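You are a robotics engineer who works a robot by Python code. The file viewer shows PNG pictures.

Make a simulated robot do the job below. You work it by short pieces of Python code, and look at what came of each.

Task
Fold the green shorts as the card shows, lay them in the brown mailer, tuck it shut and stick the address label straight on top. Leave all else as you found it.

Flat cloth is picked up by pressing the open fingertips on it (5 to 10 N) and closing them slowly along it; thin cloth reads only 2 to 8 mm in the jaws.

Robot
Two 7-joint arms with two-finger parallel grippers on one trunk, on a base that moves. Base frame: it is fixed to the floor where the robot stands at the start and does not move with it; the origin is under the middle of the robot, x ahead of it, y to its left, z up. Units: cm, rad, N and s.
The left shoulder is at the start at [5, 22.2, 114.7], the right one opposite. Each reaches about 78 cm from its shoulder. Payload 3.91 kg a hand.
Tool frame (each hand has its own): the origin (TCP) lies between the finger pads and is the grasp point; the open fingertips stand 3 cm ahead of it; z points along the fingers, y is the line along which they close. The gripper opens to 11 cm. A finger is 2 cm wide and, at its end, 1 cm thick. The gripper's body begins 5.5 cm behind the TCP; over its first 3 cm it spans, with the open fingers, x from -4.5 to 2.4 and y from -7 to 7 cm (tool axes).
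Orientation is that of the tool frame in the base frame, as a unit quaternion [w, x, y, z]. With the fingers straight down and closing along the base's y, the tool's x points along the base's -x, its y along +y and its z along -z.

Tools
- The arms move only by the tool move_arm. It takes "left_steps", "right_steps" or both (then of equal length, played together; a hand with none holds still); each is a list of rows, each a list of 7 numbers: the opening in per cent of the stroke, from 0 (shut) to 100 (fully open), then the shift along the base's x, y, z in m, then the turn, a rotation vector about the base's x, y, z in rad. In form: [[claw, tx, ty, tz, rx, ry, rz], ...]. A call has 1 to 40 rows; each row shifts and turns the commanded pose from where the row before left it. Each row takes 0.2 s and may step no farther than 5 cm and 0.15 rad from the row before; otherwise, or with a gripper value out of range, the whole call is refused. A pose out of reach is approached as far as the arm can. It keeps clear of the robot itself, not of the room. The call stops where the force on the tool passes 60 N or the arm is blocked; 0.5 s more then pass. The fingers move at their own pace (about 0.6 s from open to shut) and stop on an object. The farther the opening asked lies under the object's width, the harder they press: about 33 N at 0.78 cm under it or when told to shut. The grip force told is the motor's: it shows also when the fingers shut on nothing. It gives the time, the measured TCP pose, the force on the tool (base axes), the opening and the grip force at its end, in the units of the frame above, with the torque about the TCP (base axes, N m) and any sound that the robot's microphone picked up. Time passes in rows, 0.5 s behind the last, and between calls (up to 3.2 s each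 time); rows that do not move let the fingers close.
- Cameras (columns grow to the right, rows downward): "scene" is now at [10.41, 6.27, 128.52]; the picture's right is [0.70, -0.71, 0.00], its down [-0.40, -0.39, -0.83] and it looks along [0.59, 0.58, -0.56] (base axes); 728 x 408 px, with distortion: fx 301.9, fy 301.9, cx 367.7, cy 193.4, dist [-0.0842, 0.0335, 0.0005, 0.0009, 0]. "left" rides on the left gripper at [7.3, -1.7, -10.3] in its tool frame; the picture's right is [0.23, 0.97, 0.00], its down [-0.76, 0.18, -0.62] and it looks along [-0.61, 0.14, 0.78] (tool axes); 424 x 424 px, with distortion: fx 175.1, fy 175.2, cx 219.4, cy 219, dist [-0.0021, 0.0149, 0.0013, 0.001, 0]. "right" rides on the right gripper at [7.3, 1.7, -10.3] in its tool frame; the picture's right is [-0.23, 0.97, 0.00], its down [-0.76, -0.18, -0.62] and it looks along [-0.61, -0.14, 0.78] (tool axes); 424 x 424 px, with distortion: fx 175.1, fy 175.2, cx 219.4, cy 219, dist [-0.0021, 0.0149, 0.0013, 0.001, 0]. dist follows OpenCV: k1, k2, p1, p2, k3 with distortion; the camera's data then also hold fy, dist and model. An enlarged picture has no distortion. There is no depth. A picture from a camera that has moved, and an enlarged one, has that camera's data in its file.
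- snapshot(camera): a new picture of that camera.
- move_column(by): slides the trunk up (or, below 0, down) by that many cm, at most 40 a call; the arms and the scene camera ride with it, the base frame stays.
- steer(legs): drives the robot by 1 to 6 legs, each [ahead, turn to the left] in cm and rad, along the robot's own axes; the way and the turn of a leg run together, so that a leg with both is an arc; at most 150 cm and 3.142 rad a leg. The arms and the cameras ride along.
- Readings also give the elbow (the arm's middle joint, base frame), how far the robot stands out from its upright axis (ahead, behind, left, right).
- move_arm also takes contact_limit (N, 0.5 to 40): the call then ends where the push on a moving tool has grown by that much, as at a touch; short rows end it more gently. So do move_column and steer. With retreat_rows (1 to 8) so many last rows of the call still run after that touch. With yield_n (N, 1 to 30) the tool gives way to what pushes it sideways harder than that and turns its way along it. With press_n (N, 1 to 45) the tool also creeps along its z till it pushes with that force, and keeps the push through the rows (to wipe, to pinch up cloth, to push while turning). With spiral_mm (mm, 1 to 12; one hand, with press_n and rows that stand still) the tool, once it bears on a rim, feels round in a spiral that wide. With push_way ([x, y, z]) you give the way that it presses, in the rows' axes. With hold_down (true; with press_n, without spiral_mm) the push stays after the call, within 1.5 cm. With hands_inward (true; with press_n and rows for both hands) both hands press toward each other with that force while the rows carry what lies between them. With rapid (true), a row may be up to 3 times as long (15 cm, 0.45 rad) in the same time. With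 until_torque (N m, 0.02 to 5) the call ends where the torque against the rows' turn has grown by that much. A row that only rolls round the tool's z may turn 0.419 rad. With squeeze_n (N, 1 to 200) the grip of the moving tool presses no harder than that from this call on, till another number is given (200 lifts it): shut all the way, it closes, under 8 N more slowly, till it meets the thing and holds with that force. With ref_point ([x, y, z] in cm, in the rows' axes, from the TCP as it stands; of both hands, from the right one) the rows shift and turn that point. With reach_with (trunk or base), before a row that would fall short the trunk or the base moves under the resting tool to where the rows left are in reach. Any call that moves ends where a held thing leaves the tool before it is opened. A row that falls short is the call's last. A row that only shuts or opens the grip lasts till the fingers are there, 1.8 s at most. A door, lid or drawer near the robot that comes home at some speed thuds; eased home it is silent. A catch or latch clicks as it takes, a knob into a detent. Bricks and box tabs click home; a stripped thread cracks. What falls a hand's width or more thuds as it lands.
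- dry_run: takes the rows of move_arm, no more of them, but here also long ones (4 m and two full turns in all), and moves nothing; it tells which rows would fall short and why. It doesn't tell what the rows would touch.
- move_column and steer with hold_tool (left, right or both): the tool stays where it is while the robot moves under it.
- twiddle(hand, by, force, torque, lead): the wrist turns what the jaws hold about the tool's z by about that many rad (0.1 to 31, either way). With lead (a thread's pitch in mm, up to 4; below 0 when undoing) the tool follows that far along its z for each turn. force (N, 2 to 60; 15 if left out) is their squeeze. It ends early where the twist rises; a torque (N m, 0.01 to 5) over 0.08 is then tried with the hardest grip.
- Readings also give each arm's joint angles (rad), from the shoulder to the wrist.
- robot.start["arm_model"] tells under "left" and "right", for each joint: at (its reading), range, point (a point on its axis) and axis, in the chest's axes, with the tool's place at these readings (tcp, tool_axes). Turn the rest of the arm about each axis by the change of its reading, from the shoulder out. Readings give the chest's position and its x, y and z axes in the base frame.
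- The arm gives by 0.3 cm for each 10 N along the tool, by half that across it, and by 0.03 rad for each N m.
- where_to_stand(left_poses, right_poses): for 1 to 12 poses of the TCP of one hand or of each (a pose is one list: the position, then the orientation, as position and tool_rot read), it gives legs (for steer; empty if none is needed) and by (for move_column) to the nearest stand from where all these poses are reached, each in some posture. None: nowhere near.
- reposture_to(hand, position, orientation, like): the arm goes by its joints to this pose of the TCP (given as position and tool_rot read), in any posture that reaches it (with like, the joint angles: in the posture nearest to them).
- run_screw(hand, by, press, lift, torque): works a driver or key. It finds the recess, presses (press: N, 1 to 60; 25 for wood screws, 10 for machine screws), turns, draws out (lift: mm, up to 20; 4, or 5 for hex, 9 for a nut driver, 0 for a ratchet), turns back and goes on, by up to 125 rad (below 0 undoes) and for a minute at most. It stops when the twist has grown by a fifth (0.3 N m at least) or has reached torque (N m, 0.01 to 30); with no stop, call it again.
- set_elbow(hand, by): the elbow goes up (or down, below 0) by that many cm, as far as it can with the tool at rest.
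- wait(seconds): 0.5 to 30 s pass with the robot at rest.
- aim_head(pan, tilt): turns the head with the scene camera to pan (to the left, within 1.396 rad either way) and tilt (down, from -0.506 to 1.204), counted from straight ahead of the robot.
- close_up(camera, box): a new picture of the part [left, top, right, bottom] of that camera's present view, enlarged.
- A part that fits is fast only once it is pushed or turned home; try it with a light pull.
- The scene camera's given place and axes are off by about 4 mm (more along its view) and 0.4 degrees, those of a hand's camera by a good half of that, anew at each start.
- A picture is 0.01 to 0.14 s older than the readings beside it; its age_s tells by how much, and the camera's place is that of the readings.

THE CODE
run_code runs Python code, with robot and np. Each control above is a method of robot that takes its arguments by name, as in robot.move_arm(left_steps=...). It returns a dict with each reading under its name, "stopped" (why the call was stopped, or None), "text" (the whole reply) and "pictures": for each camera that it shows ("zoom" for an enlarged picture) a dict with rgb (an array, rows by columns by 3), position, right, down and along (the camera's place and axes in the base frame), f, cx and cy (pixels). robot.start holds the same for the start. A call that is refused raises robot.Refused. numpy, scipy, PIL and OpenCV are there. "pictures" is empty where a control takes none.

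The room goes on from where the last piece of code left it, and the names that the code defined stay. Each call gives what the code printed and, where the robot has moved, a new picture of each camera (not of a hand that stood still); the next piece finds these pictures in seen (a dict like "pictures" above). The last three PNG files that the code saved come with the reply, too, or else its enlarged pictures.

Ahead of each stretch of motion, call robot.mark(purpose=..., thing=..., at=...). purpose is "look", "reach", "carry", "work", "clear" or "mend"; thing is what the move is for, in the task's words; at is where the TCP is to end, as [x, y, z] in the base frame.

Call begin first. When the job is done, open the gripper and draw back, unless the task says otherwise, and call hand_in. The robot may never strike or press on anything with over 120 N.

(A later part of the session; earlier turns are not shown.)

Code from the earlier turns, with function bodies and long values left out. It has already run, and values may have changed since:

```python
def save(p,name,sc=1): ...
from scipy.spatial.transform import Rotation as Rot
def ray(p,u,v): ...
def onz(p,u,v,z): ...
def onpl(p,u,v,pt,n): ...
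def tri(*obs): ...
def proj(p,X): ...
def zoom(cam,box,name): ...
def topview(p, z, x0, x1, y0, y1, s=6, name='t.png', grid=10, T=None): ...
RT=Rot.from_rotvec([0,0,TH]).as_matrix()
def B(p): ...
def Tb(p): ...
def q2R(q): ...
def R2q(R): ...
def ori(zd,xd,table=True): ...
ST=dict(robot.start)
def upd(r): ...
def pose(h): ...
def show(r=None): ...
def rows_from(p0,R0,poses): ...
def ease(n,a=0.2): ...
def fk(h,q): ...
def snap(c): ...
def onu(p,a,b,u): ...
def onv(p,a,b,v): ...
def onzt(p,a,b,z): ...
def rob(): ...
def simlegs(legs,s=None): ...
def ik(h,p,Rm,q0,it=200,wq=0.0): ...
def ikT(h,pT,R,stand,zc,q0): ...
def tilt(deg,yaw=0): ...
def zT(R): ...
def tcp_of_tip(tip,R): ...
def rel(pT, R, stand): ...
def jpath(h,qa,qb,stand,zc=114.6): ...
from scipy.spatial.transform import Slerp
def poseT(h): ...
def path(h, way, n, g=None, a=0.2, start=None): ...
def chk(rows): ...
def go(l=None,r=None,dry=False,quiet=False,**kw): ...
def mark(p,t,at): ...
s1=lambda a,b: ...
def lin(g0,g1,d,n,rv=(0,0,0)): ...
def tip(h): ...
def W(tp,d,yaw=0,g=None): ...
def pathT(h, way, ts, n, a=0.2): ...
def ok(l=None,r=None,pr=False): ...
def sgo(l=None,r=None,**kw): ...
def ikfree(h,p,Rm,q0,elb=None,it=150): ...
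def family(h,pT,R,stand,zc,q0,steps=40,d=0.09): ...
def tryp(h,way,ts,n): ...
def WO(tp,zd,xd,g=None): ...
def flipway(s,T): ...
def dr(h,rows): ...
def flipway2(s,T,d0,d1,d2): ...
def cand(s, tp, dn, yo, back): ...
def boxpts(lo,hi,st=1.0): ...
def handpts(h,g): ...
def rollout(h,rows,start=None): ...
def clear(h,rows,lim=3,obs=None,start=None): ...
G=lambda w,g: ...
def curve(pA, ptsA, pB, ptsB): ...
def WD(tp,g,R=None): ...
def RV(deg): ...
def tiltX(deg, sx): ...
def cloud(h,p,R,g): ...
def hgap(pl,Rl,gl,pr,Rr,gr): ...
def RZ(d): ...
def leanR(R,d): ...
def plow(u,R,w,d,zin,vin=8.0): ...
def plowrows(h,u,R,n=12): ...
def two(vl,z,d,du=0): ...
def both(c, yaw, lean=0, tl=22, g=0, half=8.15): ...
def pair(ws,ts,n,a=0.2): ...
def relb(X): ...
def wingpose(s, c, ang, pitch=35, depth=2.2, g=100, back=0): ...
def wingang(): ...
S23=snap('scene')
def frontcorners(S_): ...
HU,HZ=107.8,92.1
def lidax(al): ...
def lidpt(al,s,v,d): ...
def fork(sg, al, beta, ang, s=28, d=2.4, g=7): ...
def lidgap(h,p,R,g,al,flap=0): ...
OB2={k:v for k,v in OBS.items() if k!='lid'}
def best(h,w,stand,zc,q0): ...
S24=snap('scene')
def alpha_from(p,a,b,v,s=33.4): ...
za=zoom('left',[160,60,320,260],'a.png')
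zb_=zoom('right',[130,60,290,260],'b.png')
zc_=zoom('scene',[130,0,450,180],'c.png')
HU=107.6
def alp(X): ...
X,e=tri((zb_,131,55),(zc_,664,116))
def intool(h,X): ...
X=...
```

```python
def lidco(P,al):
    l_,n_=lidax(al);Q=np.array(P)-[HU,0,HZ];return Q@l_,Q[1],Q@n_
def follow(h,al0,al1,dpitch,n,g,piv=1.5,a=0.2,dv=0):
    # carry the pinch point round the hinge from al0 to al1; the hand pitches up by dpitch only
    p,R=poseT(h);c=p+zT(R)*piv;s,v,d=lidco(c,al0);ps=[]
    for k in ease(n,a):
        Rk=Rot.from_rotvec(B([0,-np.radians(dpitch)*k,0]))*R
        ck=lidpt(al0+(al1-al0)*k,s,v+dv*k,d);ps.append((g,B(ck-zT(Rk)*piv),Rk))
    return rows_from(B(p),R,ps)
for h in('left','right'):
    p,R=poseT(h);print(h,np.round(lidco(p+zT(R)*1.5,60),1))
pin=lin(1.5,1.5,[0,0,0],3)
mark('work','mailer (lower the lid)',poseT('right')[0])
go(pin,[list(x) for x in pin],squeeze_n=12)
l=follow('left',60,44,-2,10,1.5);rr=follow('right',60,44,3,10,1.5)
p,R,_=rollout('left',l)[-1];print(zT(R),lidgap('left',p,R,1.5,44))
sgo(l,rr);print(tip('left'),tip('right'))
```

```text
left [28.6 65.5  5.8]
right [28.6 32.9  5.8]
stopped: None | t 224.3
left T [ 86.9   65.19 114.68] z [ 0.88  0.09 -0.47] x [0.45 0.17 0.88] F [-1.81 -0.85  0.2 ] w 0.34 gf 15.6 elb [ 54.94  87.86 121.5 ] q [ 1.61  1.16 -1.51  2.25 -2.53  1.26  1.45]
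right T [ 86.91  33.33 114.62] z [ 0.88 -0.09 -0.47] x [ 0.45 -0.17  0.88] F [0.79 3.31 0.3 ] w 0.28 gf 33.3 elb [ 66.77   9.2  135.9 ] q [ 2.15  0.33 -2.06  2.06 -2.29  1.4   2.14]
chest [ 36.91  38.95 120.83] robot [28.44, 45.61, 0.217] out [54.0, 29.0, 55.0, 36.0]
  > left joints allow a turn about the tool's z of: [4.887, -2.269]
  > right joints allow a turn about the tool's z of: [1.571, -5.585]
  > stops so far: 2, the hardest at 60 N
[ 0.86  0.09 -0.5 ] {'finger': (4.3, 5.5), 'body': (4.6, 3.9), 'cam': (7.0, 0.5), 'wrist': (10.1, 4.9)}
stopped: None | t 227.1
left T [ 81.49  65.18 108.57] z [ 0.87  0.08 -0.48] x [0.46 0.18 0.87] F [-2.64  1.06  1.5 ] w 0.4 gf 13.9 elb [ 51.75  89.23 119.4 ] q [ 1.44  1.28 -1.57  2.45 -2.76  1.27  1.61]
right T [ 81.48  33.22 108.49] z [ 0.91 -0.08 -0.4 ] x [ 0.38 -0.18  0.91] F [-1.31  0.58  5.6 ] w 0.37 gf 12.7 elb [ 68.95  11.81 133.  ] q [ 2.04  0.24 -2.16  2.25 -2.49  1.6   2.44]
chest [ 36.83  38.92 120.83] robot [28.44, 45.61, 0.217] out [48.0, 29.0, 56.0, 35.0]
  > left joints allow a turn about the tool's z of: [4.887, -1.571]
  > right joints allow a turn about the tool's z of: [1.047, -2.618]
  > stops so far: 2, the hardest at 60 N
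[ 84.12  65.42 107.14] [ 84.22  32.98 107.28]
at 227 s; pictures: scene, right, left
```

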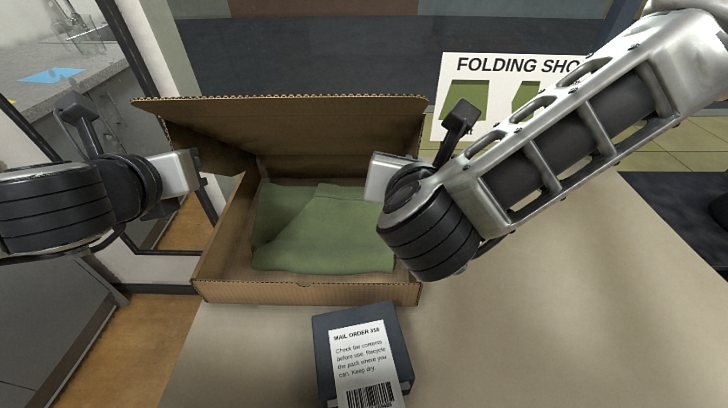

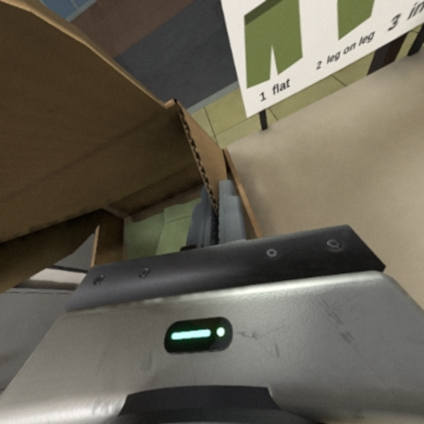

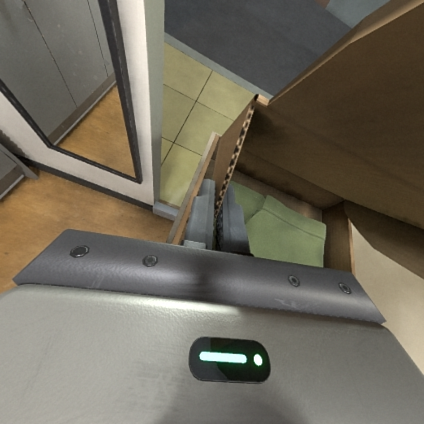

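```python
za=zoom('left',[170,70,310,250],'a.png');zb_=zoom('right',[140,70,280,250],'b.png');zc_=zoom('scene',[120,80,450,265],'c.png')
for al1 in (28,25,22):
    for dp in(0,3,6,9):
        l=follow('left',44,al1,dp,12,1.5);p,R,_=rollout('left',l)[-1]
        rr=follow('right',44,al1,dp,12,1.5);p2,R2,_=rollout('right',rr)[-1]
        print(al1,dp,dr('left',l)[:70],lidgap('left',p,R,1.5,al1)['body'],lidgap('left',p,R,1.5,al1)['cam'],'|',dr('right',rr)[:70],lidgap('right',p2,R2,1.5,al1)['body'],lidgap('right',p2,R2,1.5,al1)['cam'])
```

```text
28 0 left hand would fall short: row 6, 7, 8, 9, 10, 12 (row 6: joint 4, 5  (2.8, 2.1) (5.5, 0.0) | OK (3.4, 2.7) (6.0, 0.1)
28 3 left hand would fall short: row 5, 6, 7, 8, 9, 10, 11 (row 5: joint 4, (3.2, 2.5) (5.8, 0.1) | OK (3.8, 3.0) (6.3, 0.0)
28 6 left hand would fall short: row 4, 5, 6, 7, 8, 9, 10, 11 (row 4: joint (3.6, 2.9) (6.1, 0.0) | OK (4.1, 3.4) (6.7, 0.0)
28 9 left hand would fall short: row 4, 5, 6, 7, 8, 9, 10, 11 (row 4: joint (3.9, 3.2) (6.5, 0.2) | OK (4.5, 3.8) (7.0, 0.4)
25 0 left hand would fall short: row 5, 6, 7, 8, 9, 10, 11 (row 5: joint 4, (2.4, 1.5) (5.2, 0.0) | OK (3.0, 2.3) (5.7, 0.0)
25 3 left hand would fall short: row 5, 6, 7, 8, 9, 10, 11 (row 5: joint 4, (2.8, 2.1) (5.5, 0.0) | OK (3.4, 2.7) (6.0, 0.1)
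25 6 left hand would fall short: row 4, 5, 6, 7, 8, 9, 10, 11 (row 4: joint (3.2, 2.5) (5.8, 0.1) | OK (3.8, 3.0) (6.3, 0.0)
25 9 left hand would fall short: row 4, 5, 6, 7, 8, 9, 10, 11 (row 4: joint (3.6, 2.9) (6.1, 0.0) | OK (4.1, 3.4) (6.7, 0.0)
22 0 left hand would fall short: row 5, 6, 7, 8, 9, 10, 11 (row 5: joint 4, (2.0, 0.9) (4.9, 0.0) | OK (2.6, 1.8) (5.4, 0.2)
22 3 left hand would fall short: row 4, 5, 6, 7, 8, 9, 10, 11 (row 4: joint (2.4, 1.5) (5.2, 0.0) | OK (3.0, 2.3) (5.7, 0.0)
22 6 left hand would fall short: row 4, 5, 6, 7, 8, 9, 10, 11 (row 4: joint (2.8, 2.1) (5.5, 0.0) | OK (3.4, 2.7) (6.0, 0.1)
22 9 left hand would fall short: row 4, 5, 6, 7, 8, 9, 10, 11 (row 4: joint (3.2, 2.5) (5.8, 0.1) | OK (3.8, 3.0) (6.3, 0.0)
at 227 s; pictures: scene, a.png, b.png, c.png
```

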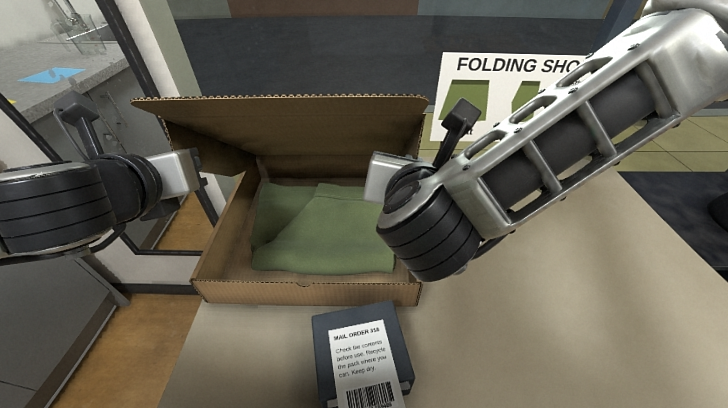

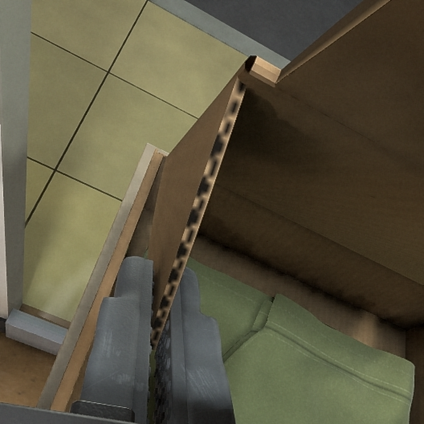

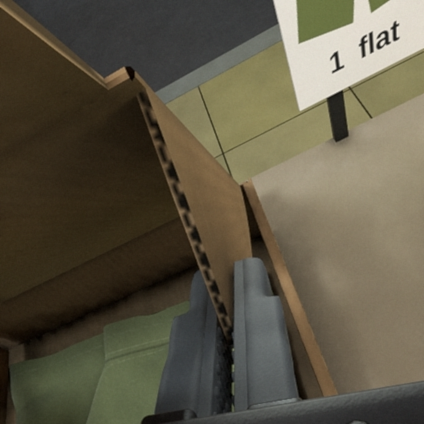

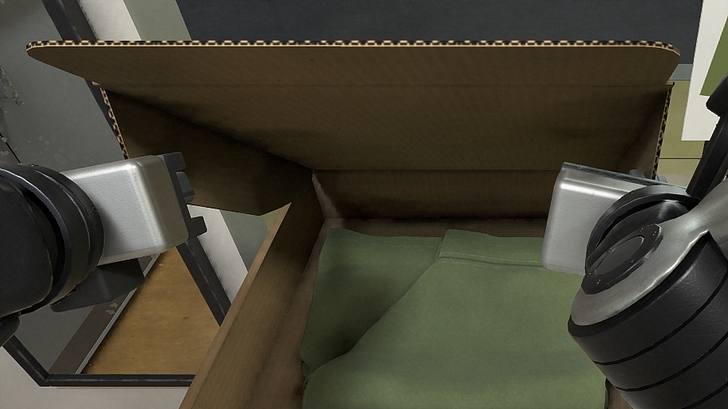

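```python
X,e=tri((za,250,60),(zc_,97,84));print('L lid corner',Tb(X),e,alp(Tb(X)))
X,e=tri((zb_,131,70),(zc_,672,84));print('R lid corner',Tb(X),e,alp(Tb(X)))
def side(al,s,v,d,g,fw=30,cam=1,dn=0):
    l_,n_=lidax(al);f=np.radians(fw);vv=np.array([0,1.,0])
    z=-l_*np.sin(f)-vv*np.cos(f);x=cam*(-l_*np.cos(f)+vv*np.sin(f))
    z=z*np.cos(np.radians(dn))+n_*np.sin(np.radians(dn))
    return WO(lidpt(al,s,v,d),z,x,g)
p,R=poseT('left');l_,n_=lidax(44)
for cam in(1,-1):
    A=(p+n_*2.4+[0.6,0.5,0],R,22)
    Rm=Slerp([0,1],Rot.concatenate([R,side(44,27,74,4,0,cam=cam)[1]]))
    Bp=(tcp_of_tip(lidpt(44,28,73.5,8.2),Rm(0.3)),Rm(0.3),10)
    AL=[A,Bp,side(44,27.5,74,4.5,0,cam=cam),side(44,27,70.5,3.8,0,cam=cam),side(44,27,66.6,3.8,0,cam=cam),side(34,27,66.6,3.8,0,cam=cam),side(24,27,66.6,3.8,0,cam=cam),side(24,27,64,3,78,cam=cam)]
    rows=pathT('left',AL,[.08,.28,.6,.68,.76,.84,.92,1],36,a=.05);print(cam,chk(rows),dr('left',rows),clear('left',rows,3,OB2))
```

```text
L lid corner [ 83.45  66.43 115.17] [0.28, 0.28] (43.7, 33.4)
R lid corner [ 83.07  32.32 115.36] [0.09, 0.09] (43.5, 33.8)
1 (np.float64(2.28), np.float64(0.116)) OK {}
-1 (np.float64(2.28), np.float64(0.119)) OK {}
at 227 s; pictures: scene
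```

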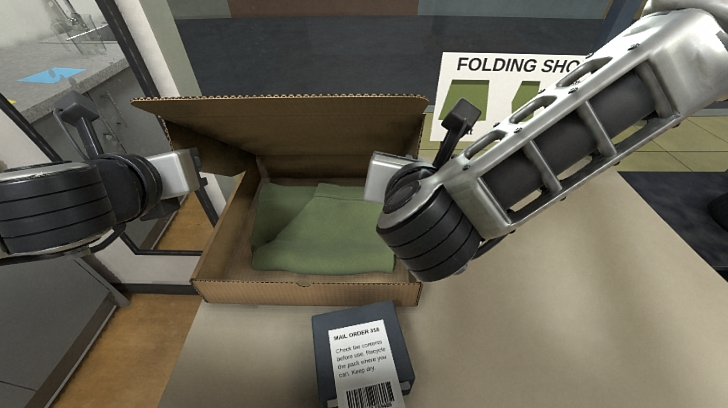

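```python
cam=1;al=43.6;l_,n_=lidax(al)
Rm=Slerp([0,1],Rot.concatenate([R,side(al,27,74,4,0)[1]]))
A=(p+n_*2.4+[0.6,0.8,0],R,22);A2=(p+n_*2.6+[0.8,5,0],Rm(0.05),18)
Bp=(tcp_of_tip(lidpt(al,28,75,7.8),Rm(0.35)),Rm(0.35),8)
AL=[A,A2,Bp,side(al,27.5,74,4.5,0),side(al,27,70.5,3.8,0),side(al,27,66.7,3.8,0)]
rows=pathT('left',AL,[.1,.22,.4,.72,.85,1],28,a=.08);print(chk(rows))
gs=[lidgap('left',*w,al) for w in rollout('left',rows)]
for k in gs[0]: print(k,[min(g[k]) for g in gs])
assert min(min(g['body']) for g in gs)>1.5
mark('work','mailer (hold the left wing in)',AL[-1][0])
sgo(rows,squeeze_n=12);print(tip('left'),tip('right'))
```

```text
(np.float64(1.59), np.float64(0.142))
finger [4.5, 5.3, 5.8, 5.9, 6.0, 6.2, 6.7, 7.4, 8.4, 9.4, 10.1, 10.3, 10.2, 9.9, 9.5, 9.1, 8.8, 8.5, 8.2, 8.0, 7.3, 6.0, 4.9, 4.1, 3.5, 3.0, 2.8, 2.8]
body [4.2, 5.1, 5.7, 5.7, 5.6, 5.4, 4.9, 4.2, 4.6, 5.8, 6.8, 7.1, 7.3, 7.9, 8.8, 10.0, 11.1, 12.0, 12.6, 13.0, 12.3, 11.0, 9.7, 8.7, 7.8, 6.9, 6.2, 5.9]
cam [0.7, 0.8, 0.8, 1.3, 2.8, 4.6, 6.5, 8.7, 10.8, 12.8, 14.4, 15.6, 16.7, 17.5, 18.3, 19.1, 19.7, 20.2, 20.6, 20.8, 20.0, 18.8, 17.5, 16.5, 15.5, 14.6, 13.8, 13.5]
wrist [5.3, 6.0, 6.6, 6.6, 6.3, 6.1, 5.9, 6.6, 8.3, 10.0, 11.2, 11.8, 12.1, 12.7, 13.4, 14.4, 15.6, 16.8, 18.1, 19.1, 18.4, 17.2, 15.9, 14.9, 13.9, 13.0, 12.2, 11.8]
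stopped: None | t 233.3
left T [ 84.44  69.39 108.92] z [ 0.34 -0.87 -0.34] x [ 0.64  0.49 -0.6 ] F [ 0.22  2.51 -0.5 ] w 0.0 gf 0.0 elb [ 49.64  89.88 119.7 ] q [ 1.44  1.35 -1.59  1.57 -0.35  0.98  0.76]
right T [ 81.63  33.2  108.44] z [ 0.9  -0.09 -0.42] x [ 0.39 -0.19  0.9 ] F [-0.71 -0.98  1.6 ] w 0.31 gf 10.8 elb [ 68.93  11.71 132.9 ] q [ 2.04  0.24 -2.15  2.24 -2.46  1.6   2.43]
chest [ 36.9   38.94 120.78] robot [28.45, 45.61, 0.217] out [52.0, 29.0, 56.0, 35.0]
  > left joints allow a turn about the tool's z of: [3.84, -2.269]
  > stops so far: 2, the hardest at 60 N
[ 85.47  66.77 107.89] [ 84.34  32.92 107.19]
at 233 s; pictures: scene, left
```

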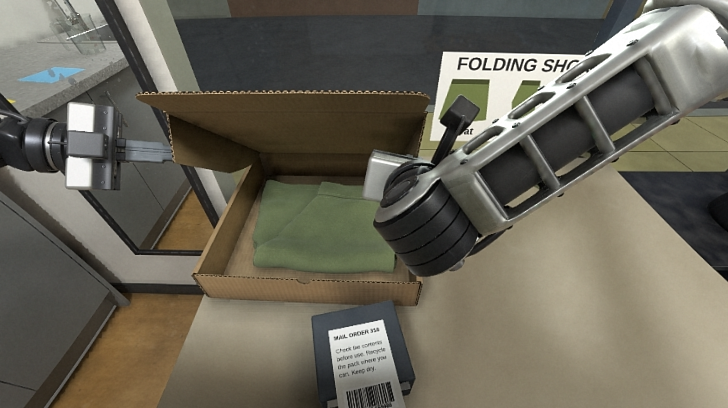

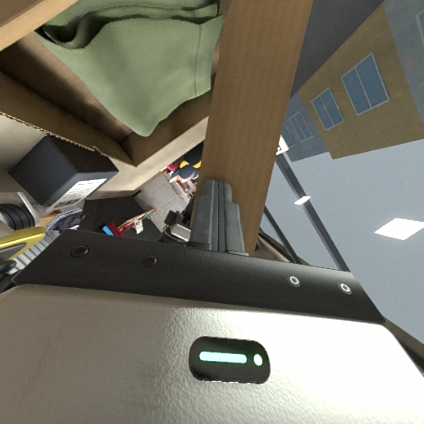

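```python
zc_=zoom('scene',[120,80,450,310],'a.png');za=zoom('left',[100,0,340,240],'b.png');zb_=zoom('right',[140,70,280,250],'c.png')
```

```text
at 233 s; pictures: a.png, b.png, c.png
```

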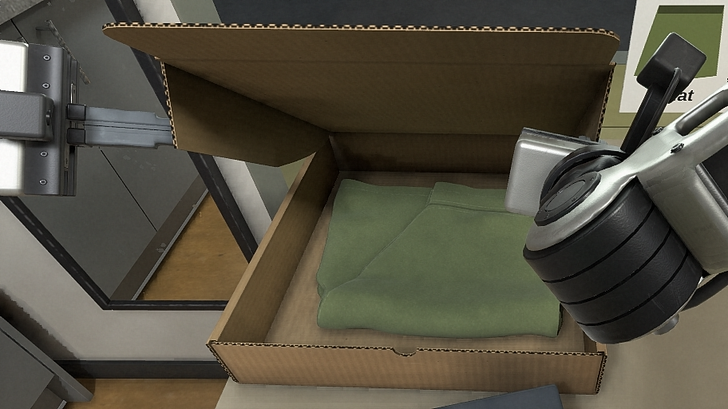

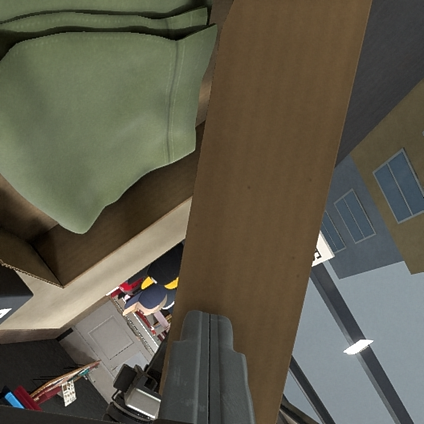

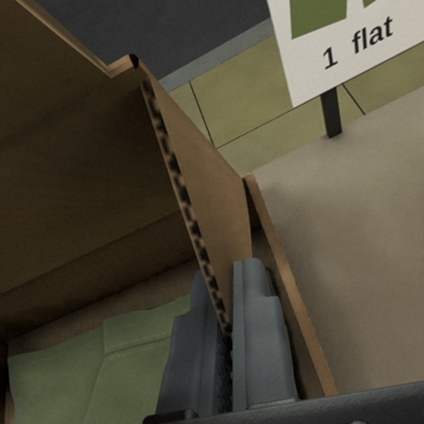

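```python
FL=onzt(zc_,207,343,92);FR=onzt(zc_,607,353,92);BL=onzt(zc_,328,135,92.05);print(FL,FR,BL,'yaw',np.degrees(np.arctan2(FR[0]-FL[0],FL[1]-FR[1])))
X,e=tri((zb_,135,58),(zc_,615,65));print('R lid corner',Tb(X),e)
def setbox(FL,FR,du=0.3):
    global BOXC,BOXR,BYAW
    BYAW=np.arctan2(FR[0]-FL[0],FL[1]-FR[1]);BOXR=Rot.from_rotvec([0,0,BYAW]);BOXC=(FL+FR)/2+[du,0,0];BOXC[2]=0
setbox(FL,FR)
# box coordinates: as the table's when the mailer had its front middle at (73.9,49.1)
def bx(P): return BOXR.apply(np.array(P,float)-[73.9,49.1,0])+BOXC
def ib(P): return BOXR.inv().apply(np.array(P,float)-BOXC)+[73.9,49.1,0]
print('R lid corner in box',ib(Tb(X)),alp(ib(Tb(X))))
for h in('left','right'): print(h,ib(tip(h)),np.round(lidco(ib(tip(h)),43.8),1))
al=43.8
for nm,a,d in(('lid corner',(160,61),0),('wing corner',(176,148),6.3)):
    o,dd=ray(zc_,*a);o=ib(Tb(o));dd=BOXR.inv().apply(Tb(dd));l_,n_=lidax(al);t=(d-(o-[HU,0,HZ])@n_)/(dd@n_);print(nm,np.round(lidco(o+dd*t,al),1))
```

```text
[74.33 67.44 92.  ] [73.72 30.94 92.  ] [106.85  65.39  92.05] yaw -0.9522812681035667
R lid corner [ 83.07  32.11 115.52] [0.1, 0.1]
R lid corner in box [ 82.92  32.17 115.52] (43.5, 34.0)
left [ 84.75  66.86 107.89] [27.4 66.9  4.4]
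right [ 84.18  33.   107.19] [27.3 33.   5.3]
lid corner [32.5 66.6 -0. ]
wing corner [29.3 67.4  6.3]
at 233 s; pictures: none, as the robot has not moved
```

```python
def WB(w): # pose given in box coordinates -> table
    return (bx(w[0]),BOXR*w[1])+tuple(w[2:])
def followB(h,al0,al1,dpitch,n,g,piv=1.5,a=0.2,dv=0,dd=0):
    p,R=poseT(h);c=ib(p+zT(R)*piv);s,v,d=lidco(c,al0);ps=[]
    for k in ease(n,a):
        Rk=Rot.from_rotvec(B(BOXR.apply([0,-np.radians(dpitch)*k,0])))*R
        ck=bx(lidpt(al0+(al1-al0)*k,s,v+dv*min(1,4*k),d+dd*k));ps.append((g,B(ck-zT(Rk)*piv),Rk))
    return rows_from(B(p),R,ps)
l=followB('left',43.6,24,19.6,12,0,piv=3,dv=-0.8);rr=followB('right',43.6,24,7,12,1.5)
print(clear('left',l,3,OB2),clear('right',rr,3,OB2))
mark('work','mailer (lower the lid)',rollout('right',rr)[-1][0])
sgo(l,rr,contact_limit=10);print(tip('left'),tip('right'))
zc_=zoom('scene',[120,130,450,315],'a.png')
```

```text
{} {}
stopped: None | t 237.9
left T [80.27 68.76 99.96] z [ 0.44 -0.87 -0.21] x [ 0.79  0.49 -0.36] F [ 3.61  5.07 -1.6 ] w 0.0 gf 0.2 elb [ 46.99  90.43 117.7 ] q [ 1.08  1.42 -1.59  1.67  0.05  0.82 -0.11]
right T [77.63 33.2  99.04] z [ 0.95 -0.08 -0.29] x [ 0.28 -0.19  0.94] F [-1.77 -3.1   4.5 ] w 0.34 gf 11.9 elb [ 71.76  17.97 124.8 ] q [ 1.75  0.02 -2.39  2.22 -2.74  1.88  2.74]
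chest [ 36.9   38.93 120.8 ] robot [28.44, 45.61, 0.217] out [46.0, 29.0, 57.0, 29.0]
  > left joints allow a turn about the tool's z of: [2.967, -3.142]
  > right joints allow a turn about the tool's z of: [0.349, -6.109]
  > stops so far: 2, the hardest at 60 N
[81.6  66.14 99.34] [80.49 32.97 98.16]
at 238 s; pictures: scene, right, left, a.png
```

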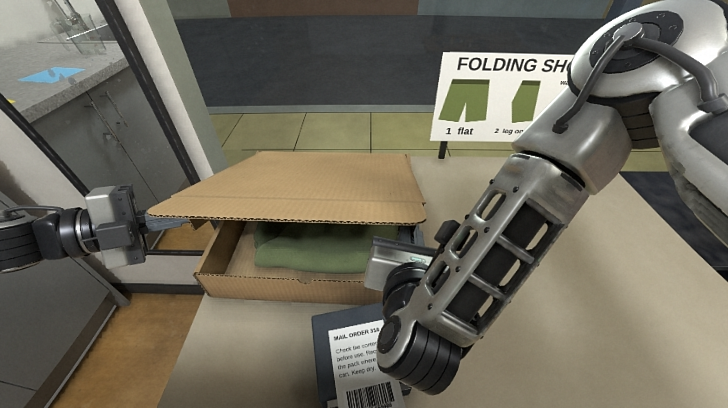

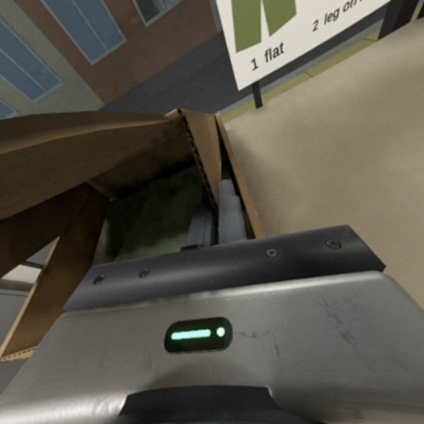

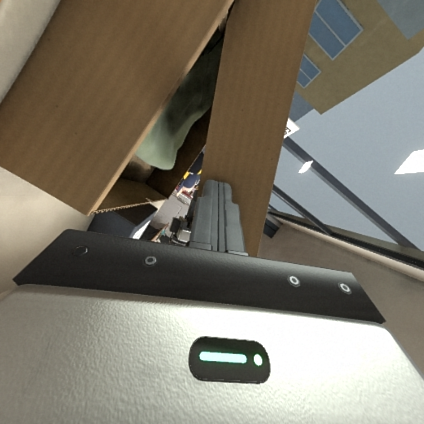

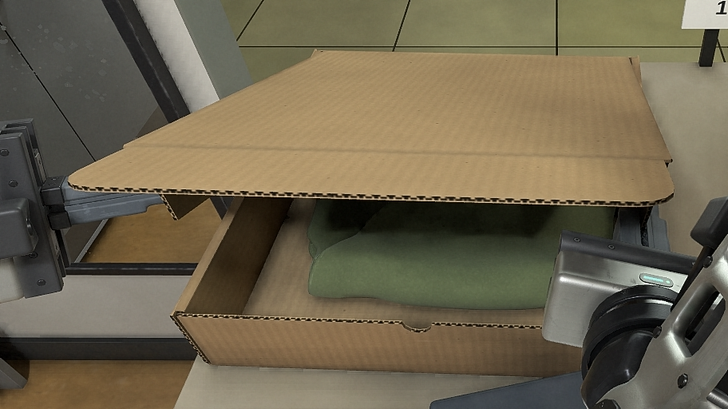

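```python
za=zoom('left',[130,0,330,200],'a.png');zb_=zoom('right',[140,80,300,240],'b.png')
FL=onzt(zc_,171,316,92);print('FL',FL,'hinge',onzt(zc_,315,51,92.3),onzt(zc_,633,57,92.3),'notch',onzt(zc_,402,324,92),onzt(zc_,431,325,92))
for nm,a,v in(('L corner',(123,145),66.4),('R corner',(670,159),32.0)):
    X=ib(onv(zc_,*a,v));print(nm,X,alp(X))
```

```text
FL [74.34 67.26 92.  ] hinge [107.68  66.01  92.3 ] [106.93  30.55  92.3 ] notch [73.87 50.13 92.  ] [73.81 48.01 92.  ]
L corner [ 77.42  66.37 105.74] (24.3, 33.1)
R corner [ 77.    31.96 105.85] (24.2, 33.5)
at 238 s; pictures: a.png, b.png
```

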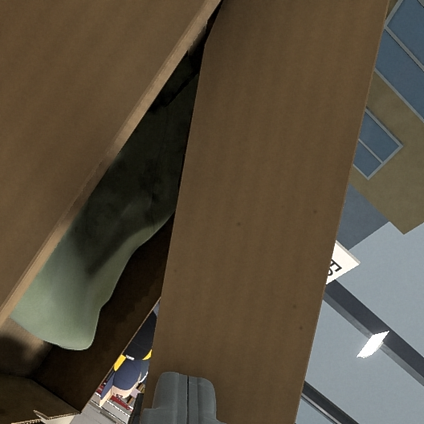

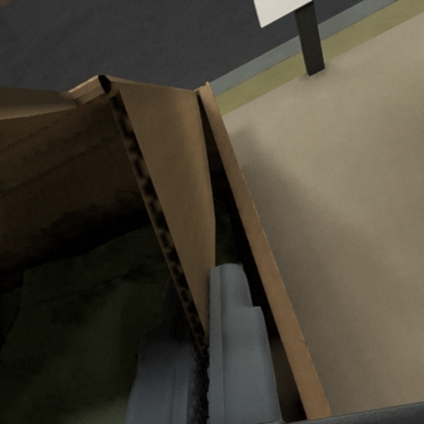

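```python
l=followB('left',24,20,4,4,0,piv=3);rr=followB('right',24,20,2,4,1.5)
print(clear('left',l,3,OB2),clear('right',rr,3,OB2))
mark('work','mailer (lower the lid)',rollout('right',rr)[-1][0])
sgo(l,rr,contact_limit=10,quiet=True);print(tip('left'),tip('right'))
AL=[WB(side(20,27.6,67.9,3.6,6)),WB(side(20,28,68,3.0,80)),WB(side(20,28,64.0,3.0,80))]
l=pathT('left',AL,[.2,.6,1],10,a=.1);c=clear('left',l,3,OB2);print(c);assert all(v[0]>0.6 for v in c.values())
mark('work','mailer (hold the lid)',AL[-1][0])
sgo(l,squeeze_n=5);print(tip('left'))
za=zoom('left',[110,90,330,310],'a.png')
```

```text
{} {('body', 'disp'): (0.9, 4), ('finger', 'wallR'): (3.0, 4)}
[81.13 66.12 97.44] [80.11 32.98 96.1 ]
{('finger', 'wallL'): (1.3, 10), ('finger', 'wallF'): (2.7, 10)}
stopped: None | t 241.7
left T [79.54 66.44 99.37] z [ 0.45 -0.88 -0.16] x [ 0.83  0.48 -0.29] F [-1.19  0.66 -3.1 ] w 8.83 gf 0.0 elb [ 47.07  90.31 117.1 ] q [ 1.    1.4  -1.55  1.74  0.13  0.76 -0.28]
right T [77.22 33.24 96.95] z [ 0.96 -0.09 -0.27] x [ 0.25 -0.18  0.95] F [ 0.18 -1.57  3.3 ] w 0.34 gf 12.6 elb [ 71.89  19.07 122.5 ] q [ 1.68 -0.02 -2.43  2.17 -2.78  1.92  2.77]
chest [ 36.89  38.93 120.8 ] robot [28.44, 45.61, 0.217] out [47.0, 29.0, 57.0, 29.0]
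  > left joints allow a turn about the tool's z of: [2.793, -3.491]
  > stops so far: 2, the hardest at 60 N
[80.9  63.81 98.88]
at 242 s; pictures: scene, right, left, a.png
```

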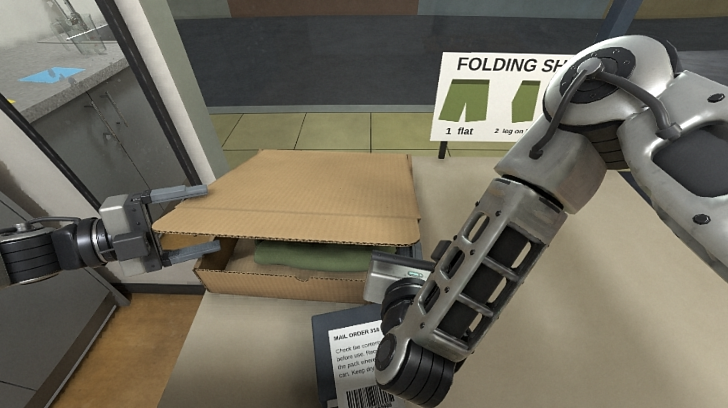

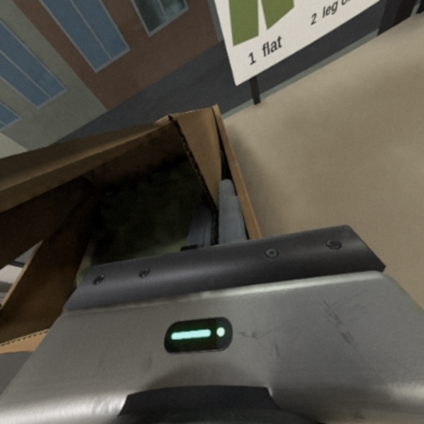

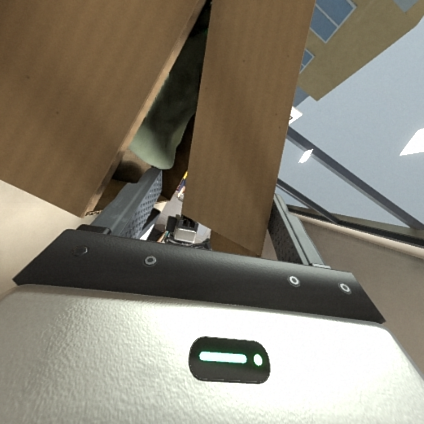

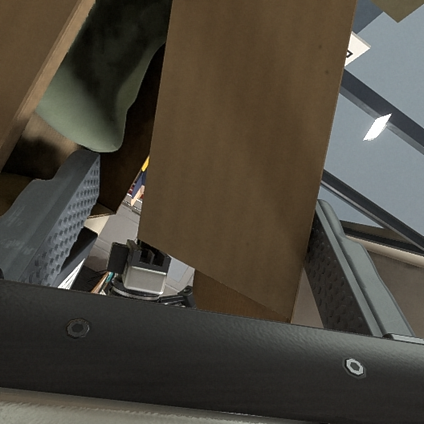

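```python
zc_=zoom('scene',[120,130,450,315],'a.png')
topview(snap('scene'),92.2,66,114,25,73,s=14,name='b.png',T=B,grid=5);
```

```text
at 242 s; pictures: a.png, b.png
```

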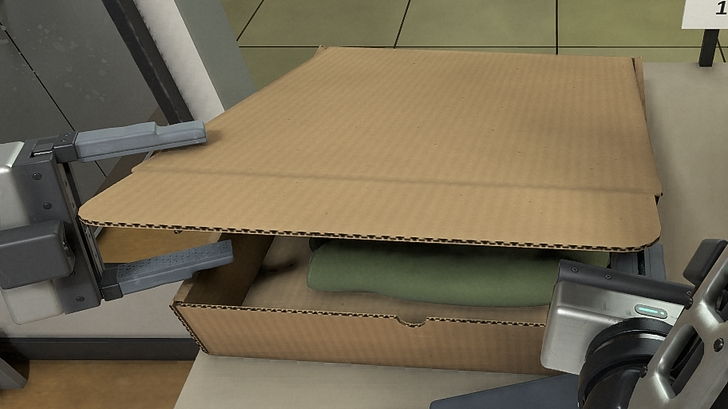

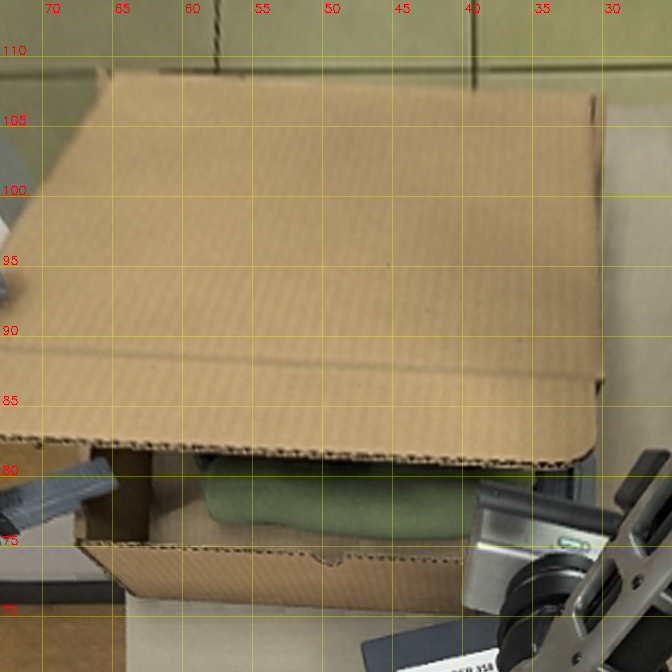

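```python
setbox(np.array([75.3,67.6,92]),np.array([73.7,31.2,92]),du=0.15);print(np.degrees(BYAW),BOXC)
for nm,a,v in(('L corner',(131,168),66.4),('R corner',(662,194),32.0)):
    o,dd=ray(zc_,*a);o=ib(Tb(o));dd=BOXR.inv().apply(Tb(dd));X=o+dd*(v-o[1])/dd[1];print(nm,X,alp(X))
print(np.round(lidco(ib(tip('left')),20),1))
w=WB(side(20,27.4,64.0,2.9,72))
l=pathT('left',[w],[1],3)+lin(60,45,[0,0,0],5)
mark('work','mailer (hold the lid)',w[0])
sgo(l,squeeze_n=5);print(tip('left'))
```

```text
-2.516875656939508 [74.65 49.4   0.  ]
L corner [ 76.35  66.4  103.94] (20.8, 33.4)
R corner [ 76.85  32.   102.98] (19.5, 32.6)
[28.7 63.8  3.2]
stopped: None | t 245.0
left T [81.06 66.66 99.46] z [ 0.43 -0.88 -0.17] x [ 0.83  0.47 -0.3 ] F [2.76 1.47 2.2 ] w 6.51 gf 6.8 elb [ 48.32  89.96 116.6 ] q [ 1.03  1.36 -1.55  1.67  0.08  0.8  -0.22]
right T [77.26 33.22 96.88] z [ 0.96 -0.08 -0.27] x [ 0.25 -0.18  0.95] F [-0.11 -1.51  2.8 ] w 0.34 gf 12.8 elb [ 71.89  19.07 122.4 ] q [ 1.68 -0.02 -2.44  2.16 -2.78  1.93  2.77]
chest [ 36.91  38.9  120.8 ] robot [28.44, 45.61, 0.217] out [48.0, 29.0, 56.0, 29.0]
  > left joints allow a turn about the tool's z of: [2.967, -3.491]
  > stops so far: 2, the hardest at 60 N
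[82.36 64.   98.95]
at 245 s; pictures: scene, left
```

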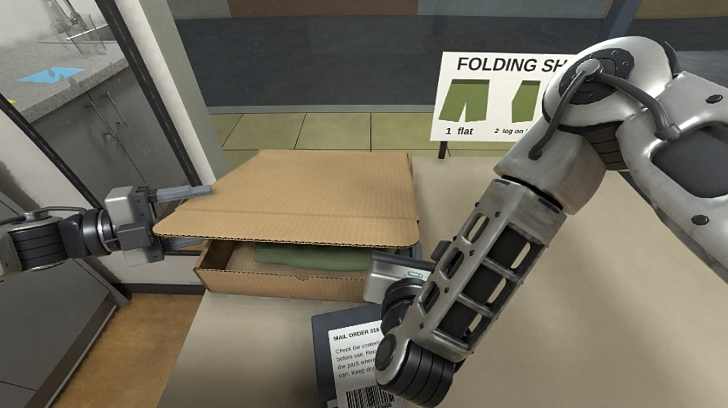

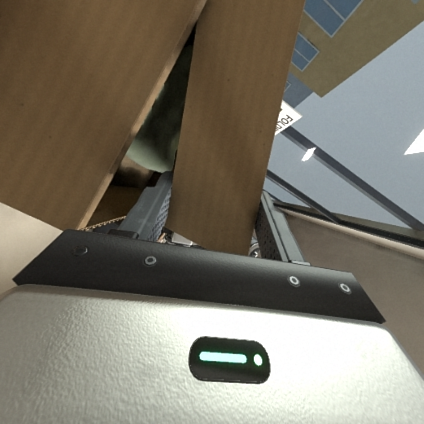

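```python
def pusher(al,phi,v,rho=4.8,tau=22,gap=0,g=0,yaw=0):
    l_,n_=lidax(al);f_=np.radians(phi);f=l_*np.cos(f_)+n_*np.sin(f_);m=l_*np.sin(f_)-n_*np.cos(f_)
    R=tilt(tau,yaw);M=RT.T@R.as_matrix()
    c=lidpt(al,33.4,v,0)+f*rho+m*(0.3+abs(M[:,0]@m)*0.95+abs(M[:,1]@m)*0.95+gap)
    return WB(WO(c,M[:,2],M[:,0],g))
p,R=poseT('right');z_=zT(R);t0=tip('right')
def pit(d): return Rot.from_rotvec(B([0,np.radians(d),0]))*R
W1=WD(t0+[0,0,0.2],22,R);W2=WD(t0-z_*4.6+[0,-0.6,0.3],22,pit(6));W3=WD(t0-z_*5.5+[0,-5.5,1.5],12,pit(14))
W4=WD([71,27.5,107],0,tilt(42));W5=WD([71,40,110],0,tilt(28));W6=pusher(20,0,55,gap=2)
rr=pathT('right',[W1,W2,W3,W4,W5,W6],[.08,.22,.36,.6,.8,1],26,a=.08);print(chk(rr),dr('right',rr),clear('right',rr,3,OB2))
def gapB(h,w,al,flap=0): return lidgap(h,ib(w[0]),BOXR.inv()*w[1],w[2],al,flap)
gs=[gapB('right',w,20) for w in rollout('right',rr)]
for k in gs[0]: print(k,[min(g[k]) for g in gs])
sw=[pusher(20,f,55) for f in (0,20,40,60,80,100,115,128)]
full=rr+[];print([w[0].round(1).tolist() for w in sw])
print('hand gap',min(hgap(*poseT('left'),59,*w) for w in sw))
```

```text
(np.float64(3.41), np.float64(0.066)) right hand would fall short: row 10, 11, 12, 13, 14, 15, 16 (row 10: joint 4 at its end (1 is at the shoulder) {('finger', 'wallR'): (2.8, 1), ('body', 'disp'): (0.8, 1)}
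finger [4.4, 4.3, 4.1, 4.2, 4.2, 4.0, 3.5, 2.9, 3.0, 3.2, 3.2, 3.4, 3.6, 4.0, 4.6, 4.4, 3.0, 2.3, 3.0, 3.3, 3.3, 3.1, 2.9, 2.6, 2.2, 1.9]
body [2.7, 2.6, 2.5, 2.4, 2.3, 2.0, 1.5, 0.9, 0.2, 0.4, 1.5, 3.1, 4.8, 6.5, 7.9, 8.8, 9.6, 10.3, 10.9, 11.3, 11.3, 11.1, 10.7, 10.1, 9.4, 9.0]
cam [0.2, 0.3, 0.1, 0.2, 1.9, 3.0, 3.2, 4.0, 5.4, 6.3, 7.4, 8.9, 10.7, 12.3, 13.7, 14.5, 15.0, 15.6, 16.2, 16.5, 16.5, 16.4, 16.1, 15.7, 15.2, 14.9]
wrist [2.8, 2.8, 2.7, 3.6, 5.1, 6.2, 6.4, 6.4, 6.6, 7.1, 8.1, 9.7, 11.4, 13.1, 14.5, 15.3, 16.1, 16.8, 17.4, 17.8, 17.9, 17.7, 17.3, 16.6, 15.9, 15.5]
[[71.9, 55.4, 108.8], [71.3, 55.5, 107.0], [71.5, 55.4, 105.0], [72.0, 55.4, 103.7], [72.9, 55.4, 102.6], [74.2, 55.3, 101.8], [75.3, 55.3, 101.4], [76.4, 55.2, 101.4]]
hand gap 7.0
at 245 s; pictures: scene
```

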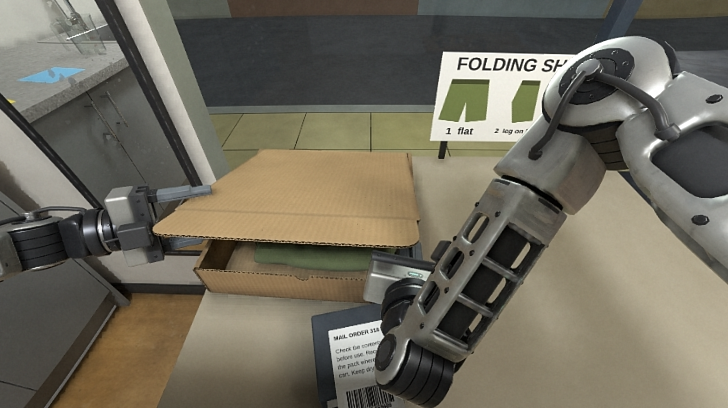

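```python
def yawp(y,d): return RZ(y)*pit(d)
cands={}
for nm,(y3,d3,y4,t4,u4) in dict(a=(12,3,35,52,74),b=(18,3,50,55,74),c=(10,2,25,50,75)).items():
    W2=WD(t0-z_*4.8+[0,-0.6,0.1],22,pit(1));W3=WD(t0-z_*5.3+[0,-5.2,0.6],12,yawp(y3,d3))
    W4=WD([u4,26.5,103],0,tilt(t4,y4));W4b=WD([72.5,29,109],0,tilt(32,y4*.8));W5=WD([71,42,110],0,tilt(25,10));W6=pusher(20,0,55,gap=2)
    rr=pathT('right',[W1,W2,W3,W4,W4b,W5,W6],[.07,.19,.32,.5,.66,.84,1],28,a=.06);cands[nm]=rr
    gs=[gapB('right',w,20) for w in rollout('right',rr)]
    print(nm,chk(rr),dr('right',rr),clear('right',rr,2,OB2),{k:min(min(g[k]) for g in gs[4:]) for k in gs[0]})
```

```text
a (np.float64(3.48), np.float64(0.139)) right hand would fall short: row 9, 10, 11, 12, 13, 14, 15, 16, 17, 25, 26, 27, 28 (row 9: joint 3, 5, 6 at its end (1 is at the shoulder) {('body', 'disp'): (0.8, 1)} {'finger': 1.9, 'body': 2.9, 'cam': 3.2, 'wrist': 6.5}
b (np.float64(3.46), np.float64(0.162)) right hand would fall short: row 8, 9, 10, 11, 12, 13, 14, 15, 16, 17, 18, 19, 20, 21, 22, 23, 24 (row 8: joint 3, 5 at its end (1 is at the shoulder) {('body', 'disp'): (0.8, 1)} {'finger': 1.9, 'body': 2.9, 'cam': 3.2, 'wrist': 6.5}
c (np.float64(3.49), np.float64(0.123)) right hand would fall short: row 9, 10, 11, 12, 13, 14, 15, 16, 17, 18, 26, 27, 28 (row 9: joint 3, 5, 6 at its end (1 is at the shoulder) {('body', 'disp'): (0.8, 1)} {'finger': 1.9, 'body': 2.5, 'cam': 3.1, 'wrist': 6.5}
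at 245 s; pictures: scene
```

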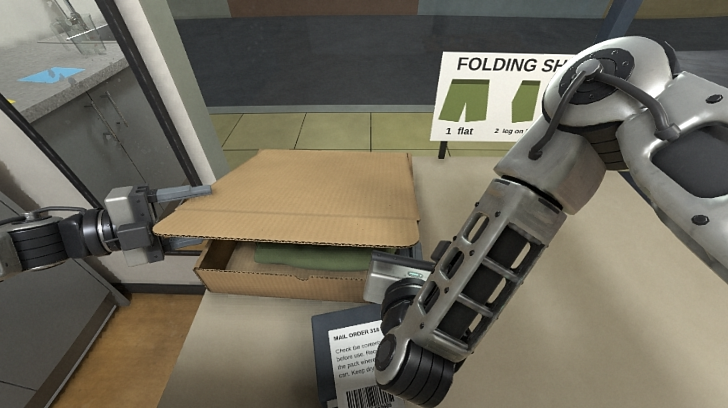

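```python
def drf(h,rows):
    t=robot.dry_run(**{h+'_steps':rows})['text'];return 'OK' if 'every row' in t else t[26:190]
for nm,(d3,v4,u4,t4,u5,t5,y5) in dict(a=(8,23.5,77,50,79,25,0),b=(10,23,78,45,80,20,10),c=(8,22,79,50,81,30,15),d=(12,24,76,42,77,18,0)).items():
  for vv,yw in((55,0),(51,20)):
    W2=WD(t0-z_*4.7+[0,-0.6,0.1],22,pit(3));W3=WD(t0-z_*4.7+[0,-5.5,0.4],12,pit(d3))
    W4=WD([u4,v4,99.5],0,tilt(t4,y5*.5));W4b=WD([u5,v4+1,107],0,tilt(t5,y5));W5=WD([74,40,110],0,tilt(22,yw));W6=pusher(20,0,vv,gap=2,yaw=yw)
    rr=pathT('right',[W1,W2,W3,W4,W4b,W5,W6],[.07,.19,.32,.5,.66,.86,1],28,a=.06);cands[nm,vv]=rr
    gs=[gapB('right',w,20) for w in rollout('right',rr)]
    print(nm,vv,chk(rr),drf('right',rr),clear('right',rr,2,OB2),{k:min(min(g[k]) for g in gs[4:]) for k in gs[0]})
```

```text
a 55 (np.float64(4.46), np.float64(0.101)) t: row 11, 12, 13, 14, 28 (row 11: joint 4 at its end (1 is at the shoulder); short by 0.7 cm and 0.035 rad; another posture of the arm reaches the last pose; with  {('body', 'disp'): (0.8, 1)} {'finger': 1.9, 'body': 0.7, 'cam': 3.0, 'wrist': 6.1}
a 51 (np.float64(3.79), np.float64(0.101)) t: row 11, 12, 13, 14 (row 11: joint 4 at its end (1 is at the shoulder); short by 0.7 cm and 0.035 rad; another posture of the arm reaches the last pose; with reac {('body', 'disp'): (0.8, 1)} {'finger': 1.9, 'body': 0.7, 'cam': 3.0, 'wrist': 6.1}
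b 55 (np.float64(4.43), np.float64(0.103)) t: row 11, 12, 13, 14, 27, 28 (row 11: joint 4 at its end (1 is at the shoulder); short by 1.3 cm and 0.07 rad; another posture of the arm reaches the last pose; wi {('body', 'disp'): (0.8, 1)} {'finger': 1.9, 'body': 0.8, 'cam': 3.0, 'wrist': 5.9}
b 51 (np.float64(4.06), np.float64(0.103)) t: row 11, 12, 13, 14 (row 11: joint 4 at its end (1 is at the shoulder); short by 1.3 cm and 0.07 rad; another posture of the arm reaches the last pose; with reach {('body', 'disp'): (0.8, 1)} {'finger': 1.9, 'body': 0.8, 'cam': 3.0, 'wrist': 5.9}
c 55 (np.float64(4.46), np.float64(0.09)) t: row 11, 12, 13, 14, 26, 27, 28 (row 11: joint 3, 4 at its end (1 is at the shoulder); short by 1.4 cm and 0.07 rad; another posture of the arm reaches the last p {('body', 'disp'): (0.8, 1)} {'finger': 1.9, 'body': 1.2, 'cam': 3.0, 'wrist': 6.1}
c 51 (np.float64(4.42), np.float64(0.09)) t: row 11, 12, 13, 14 (row 11: joint 3, 4 at its end (1 is at the shoulder); short by 1.4 cm and 0.07 rad; another posture of the arm reaches the last pose; with re {('body', 'disp'): (0.8, 1)} {'finger': 1.9, 'body': 1.2, 'cam': 3.0, 'wrist': 6.1}
d 55 (np.float64(4.49), np.float64(0.097)) t: row 11, 12, 13, 14, 28 (row 11: joint 4 at its end (1 is at the shoulder); short by 0.9 cm and 0.052 rad; another posture of the arm reaches the last pose; with  {('body', 'disp'): (0.8, 1)} {'finger': 1.9, 'body': 0.2, 'cam': 3.0, 'wrist': 5.7}
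d 51 (np.float64(3.54), np.float64(0.097)) t: row 11, 12, 13, 14 (row 11: joint 4 at its end (1 is at the shoulder); short by 0.9 cm and 0.052 rad; another posture of the arm reaches the last pose; with reac {('body', 'disp'): (0.8, 1)} {'finger': 1.9, 'body': 0.2, 'cam': 3.0, 'wrist': 5.7}
at 245 s; pictures: scene
```

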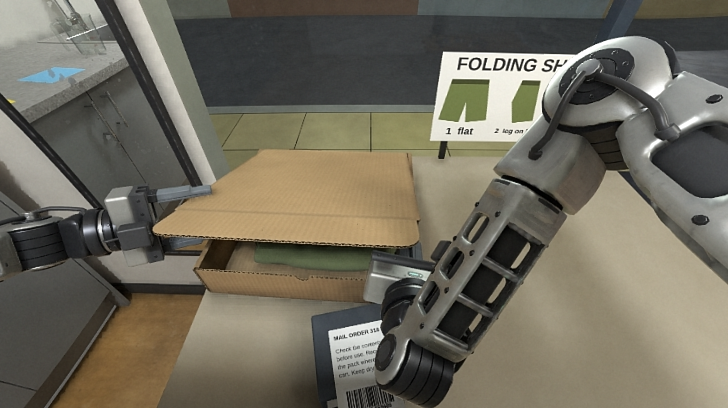

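```python
st=tuple(simlegs([[-15,0]]));print(st,best('left',poseT('left'),st,120.8,ST['left_joint angles']))
rr=lin(10,22,[-0.3,0,0.9],3)
mark('clear','mailer (right wing)',poseT('right')[0]+[-15,0,1])
sgo(None,rr,quiet=True)
r=upd(robot.steer(legs=[[-15,0]],hold_tool='left'));show(r);print(rob(),tip('left'),tip('right'))
zc_=zoom('scene',[170,110,450,270],'a.png')
```

```text
(np.float64(22.13027255003167), np.float64(38.685525796211536), np.float64(0.01200000000000001)) elbz 101..120 best m0.89 elb [ 46.  83. 113.] q [ 1.19  0.87 -1.55  0.92 -0.02  1.04 -0.02]
stopped: None | t 249.6
left T [81.07 66.66 99.28] z [ 0.43 -0.89 -0.17] x [ 0.83  0.46 -0.3 ] F [-1.99  1.23 -2.4 ] w 6.51 gf 6.8 elb [ 46.15  82.43 113.2 ] q [ 1.2   0.85 -1.58  0.9  -0.    1.06 -0.03]
right T [62.09 33.05 97.85] z [ 0.96 -0.1  -0.27] x [ 0.25 -0.19  0.95] F [-1.12  0.03  1.6 ] w 2.36 gf 0.1 elb [ 57.    18.69 123.  ] q [ 1.7  -0.01 -2.4   2.19 -2.75  1.94  2.76]
chest [ 22.01  38.73 120.75] robot [13.39, 42.67, 0.214] out [63.0, 29.0, 49.0, 29.0]
  > stops so far: 2, the hardest at 60 N
(np.float64(21.795837295853048), np.float64(39.0507679383223), 0.009000000000000008) [82.36 64.01 98.76] [64.96 32.76 97.03]
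at 250 s; pictures: scene, right, a.png
```

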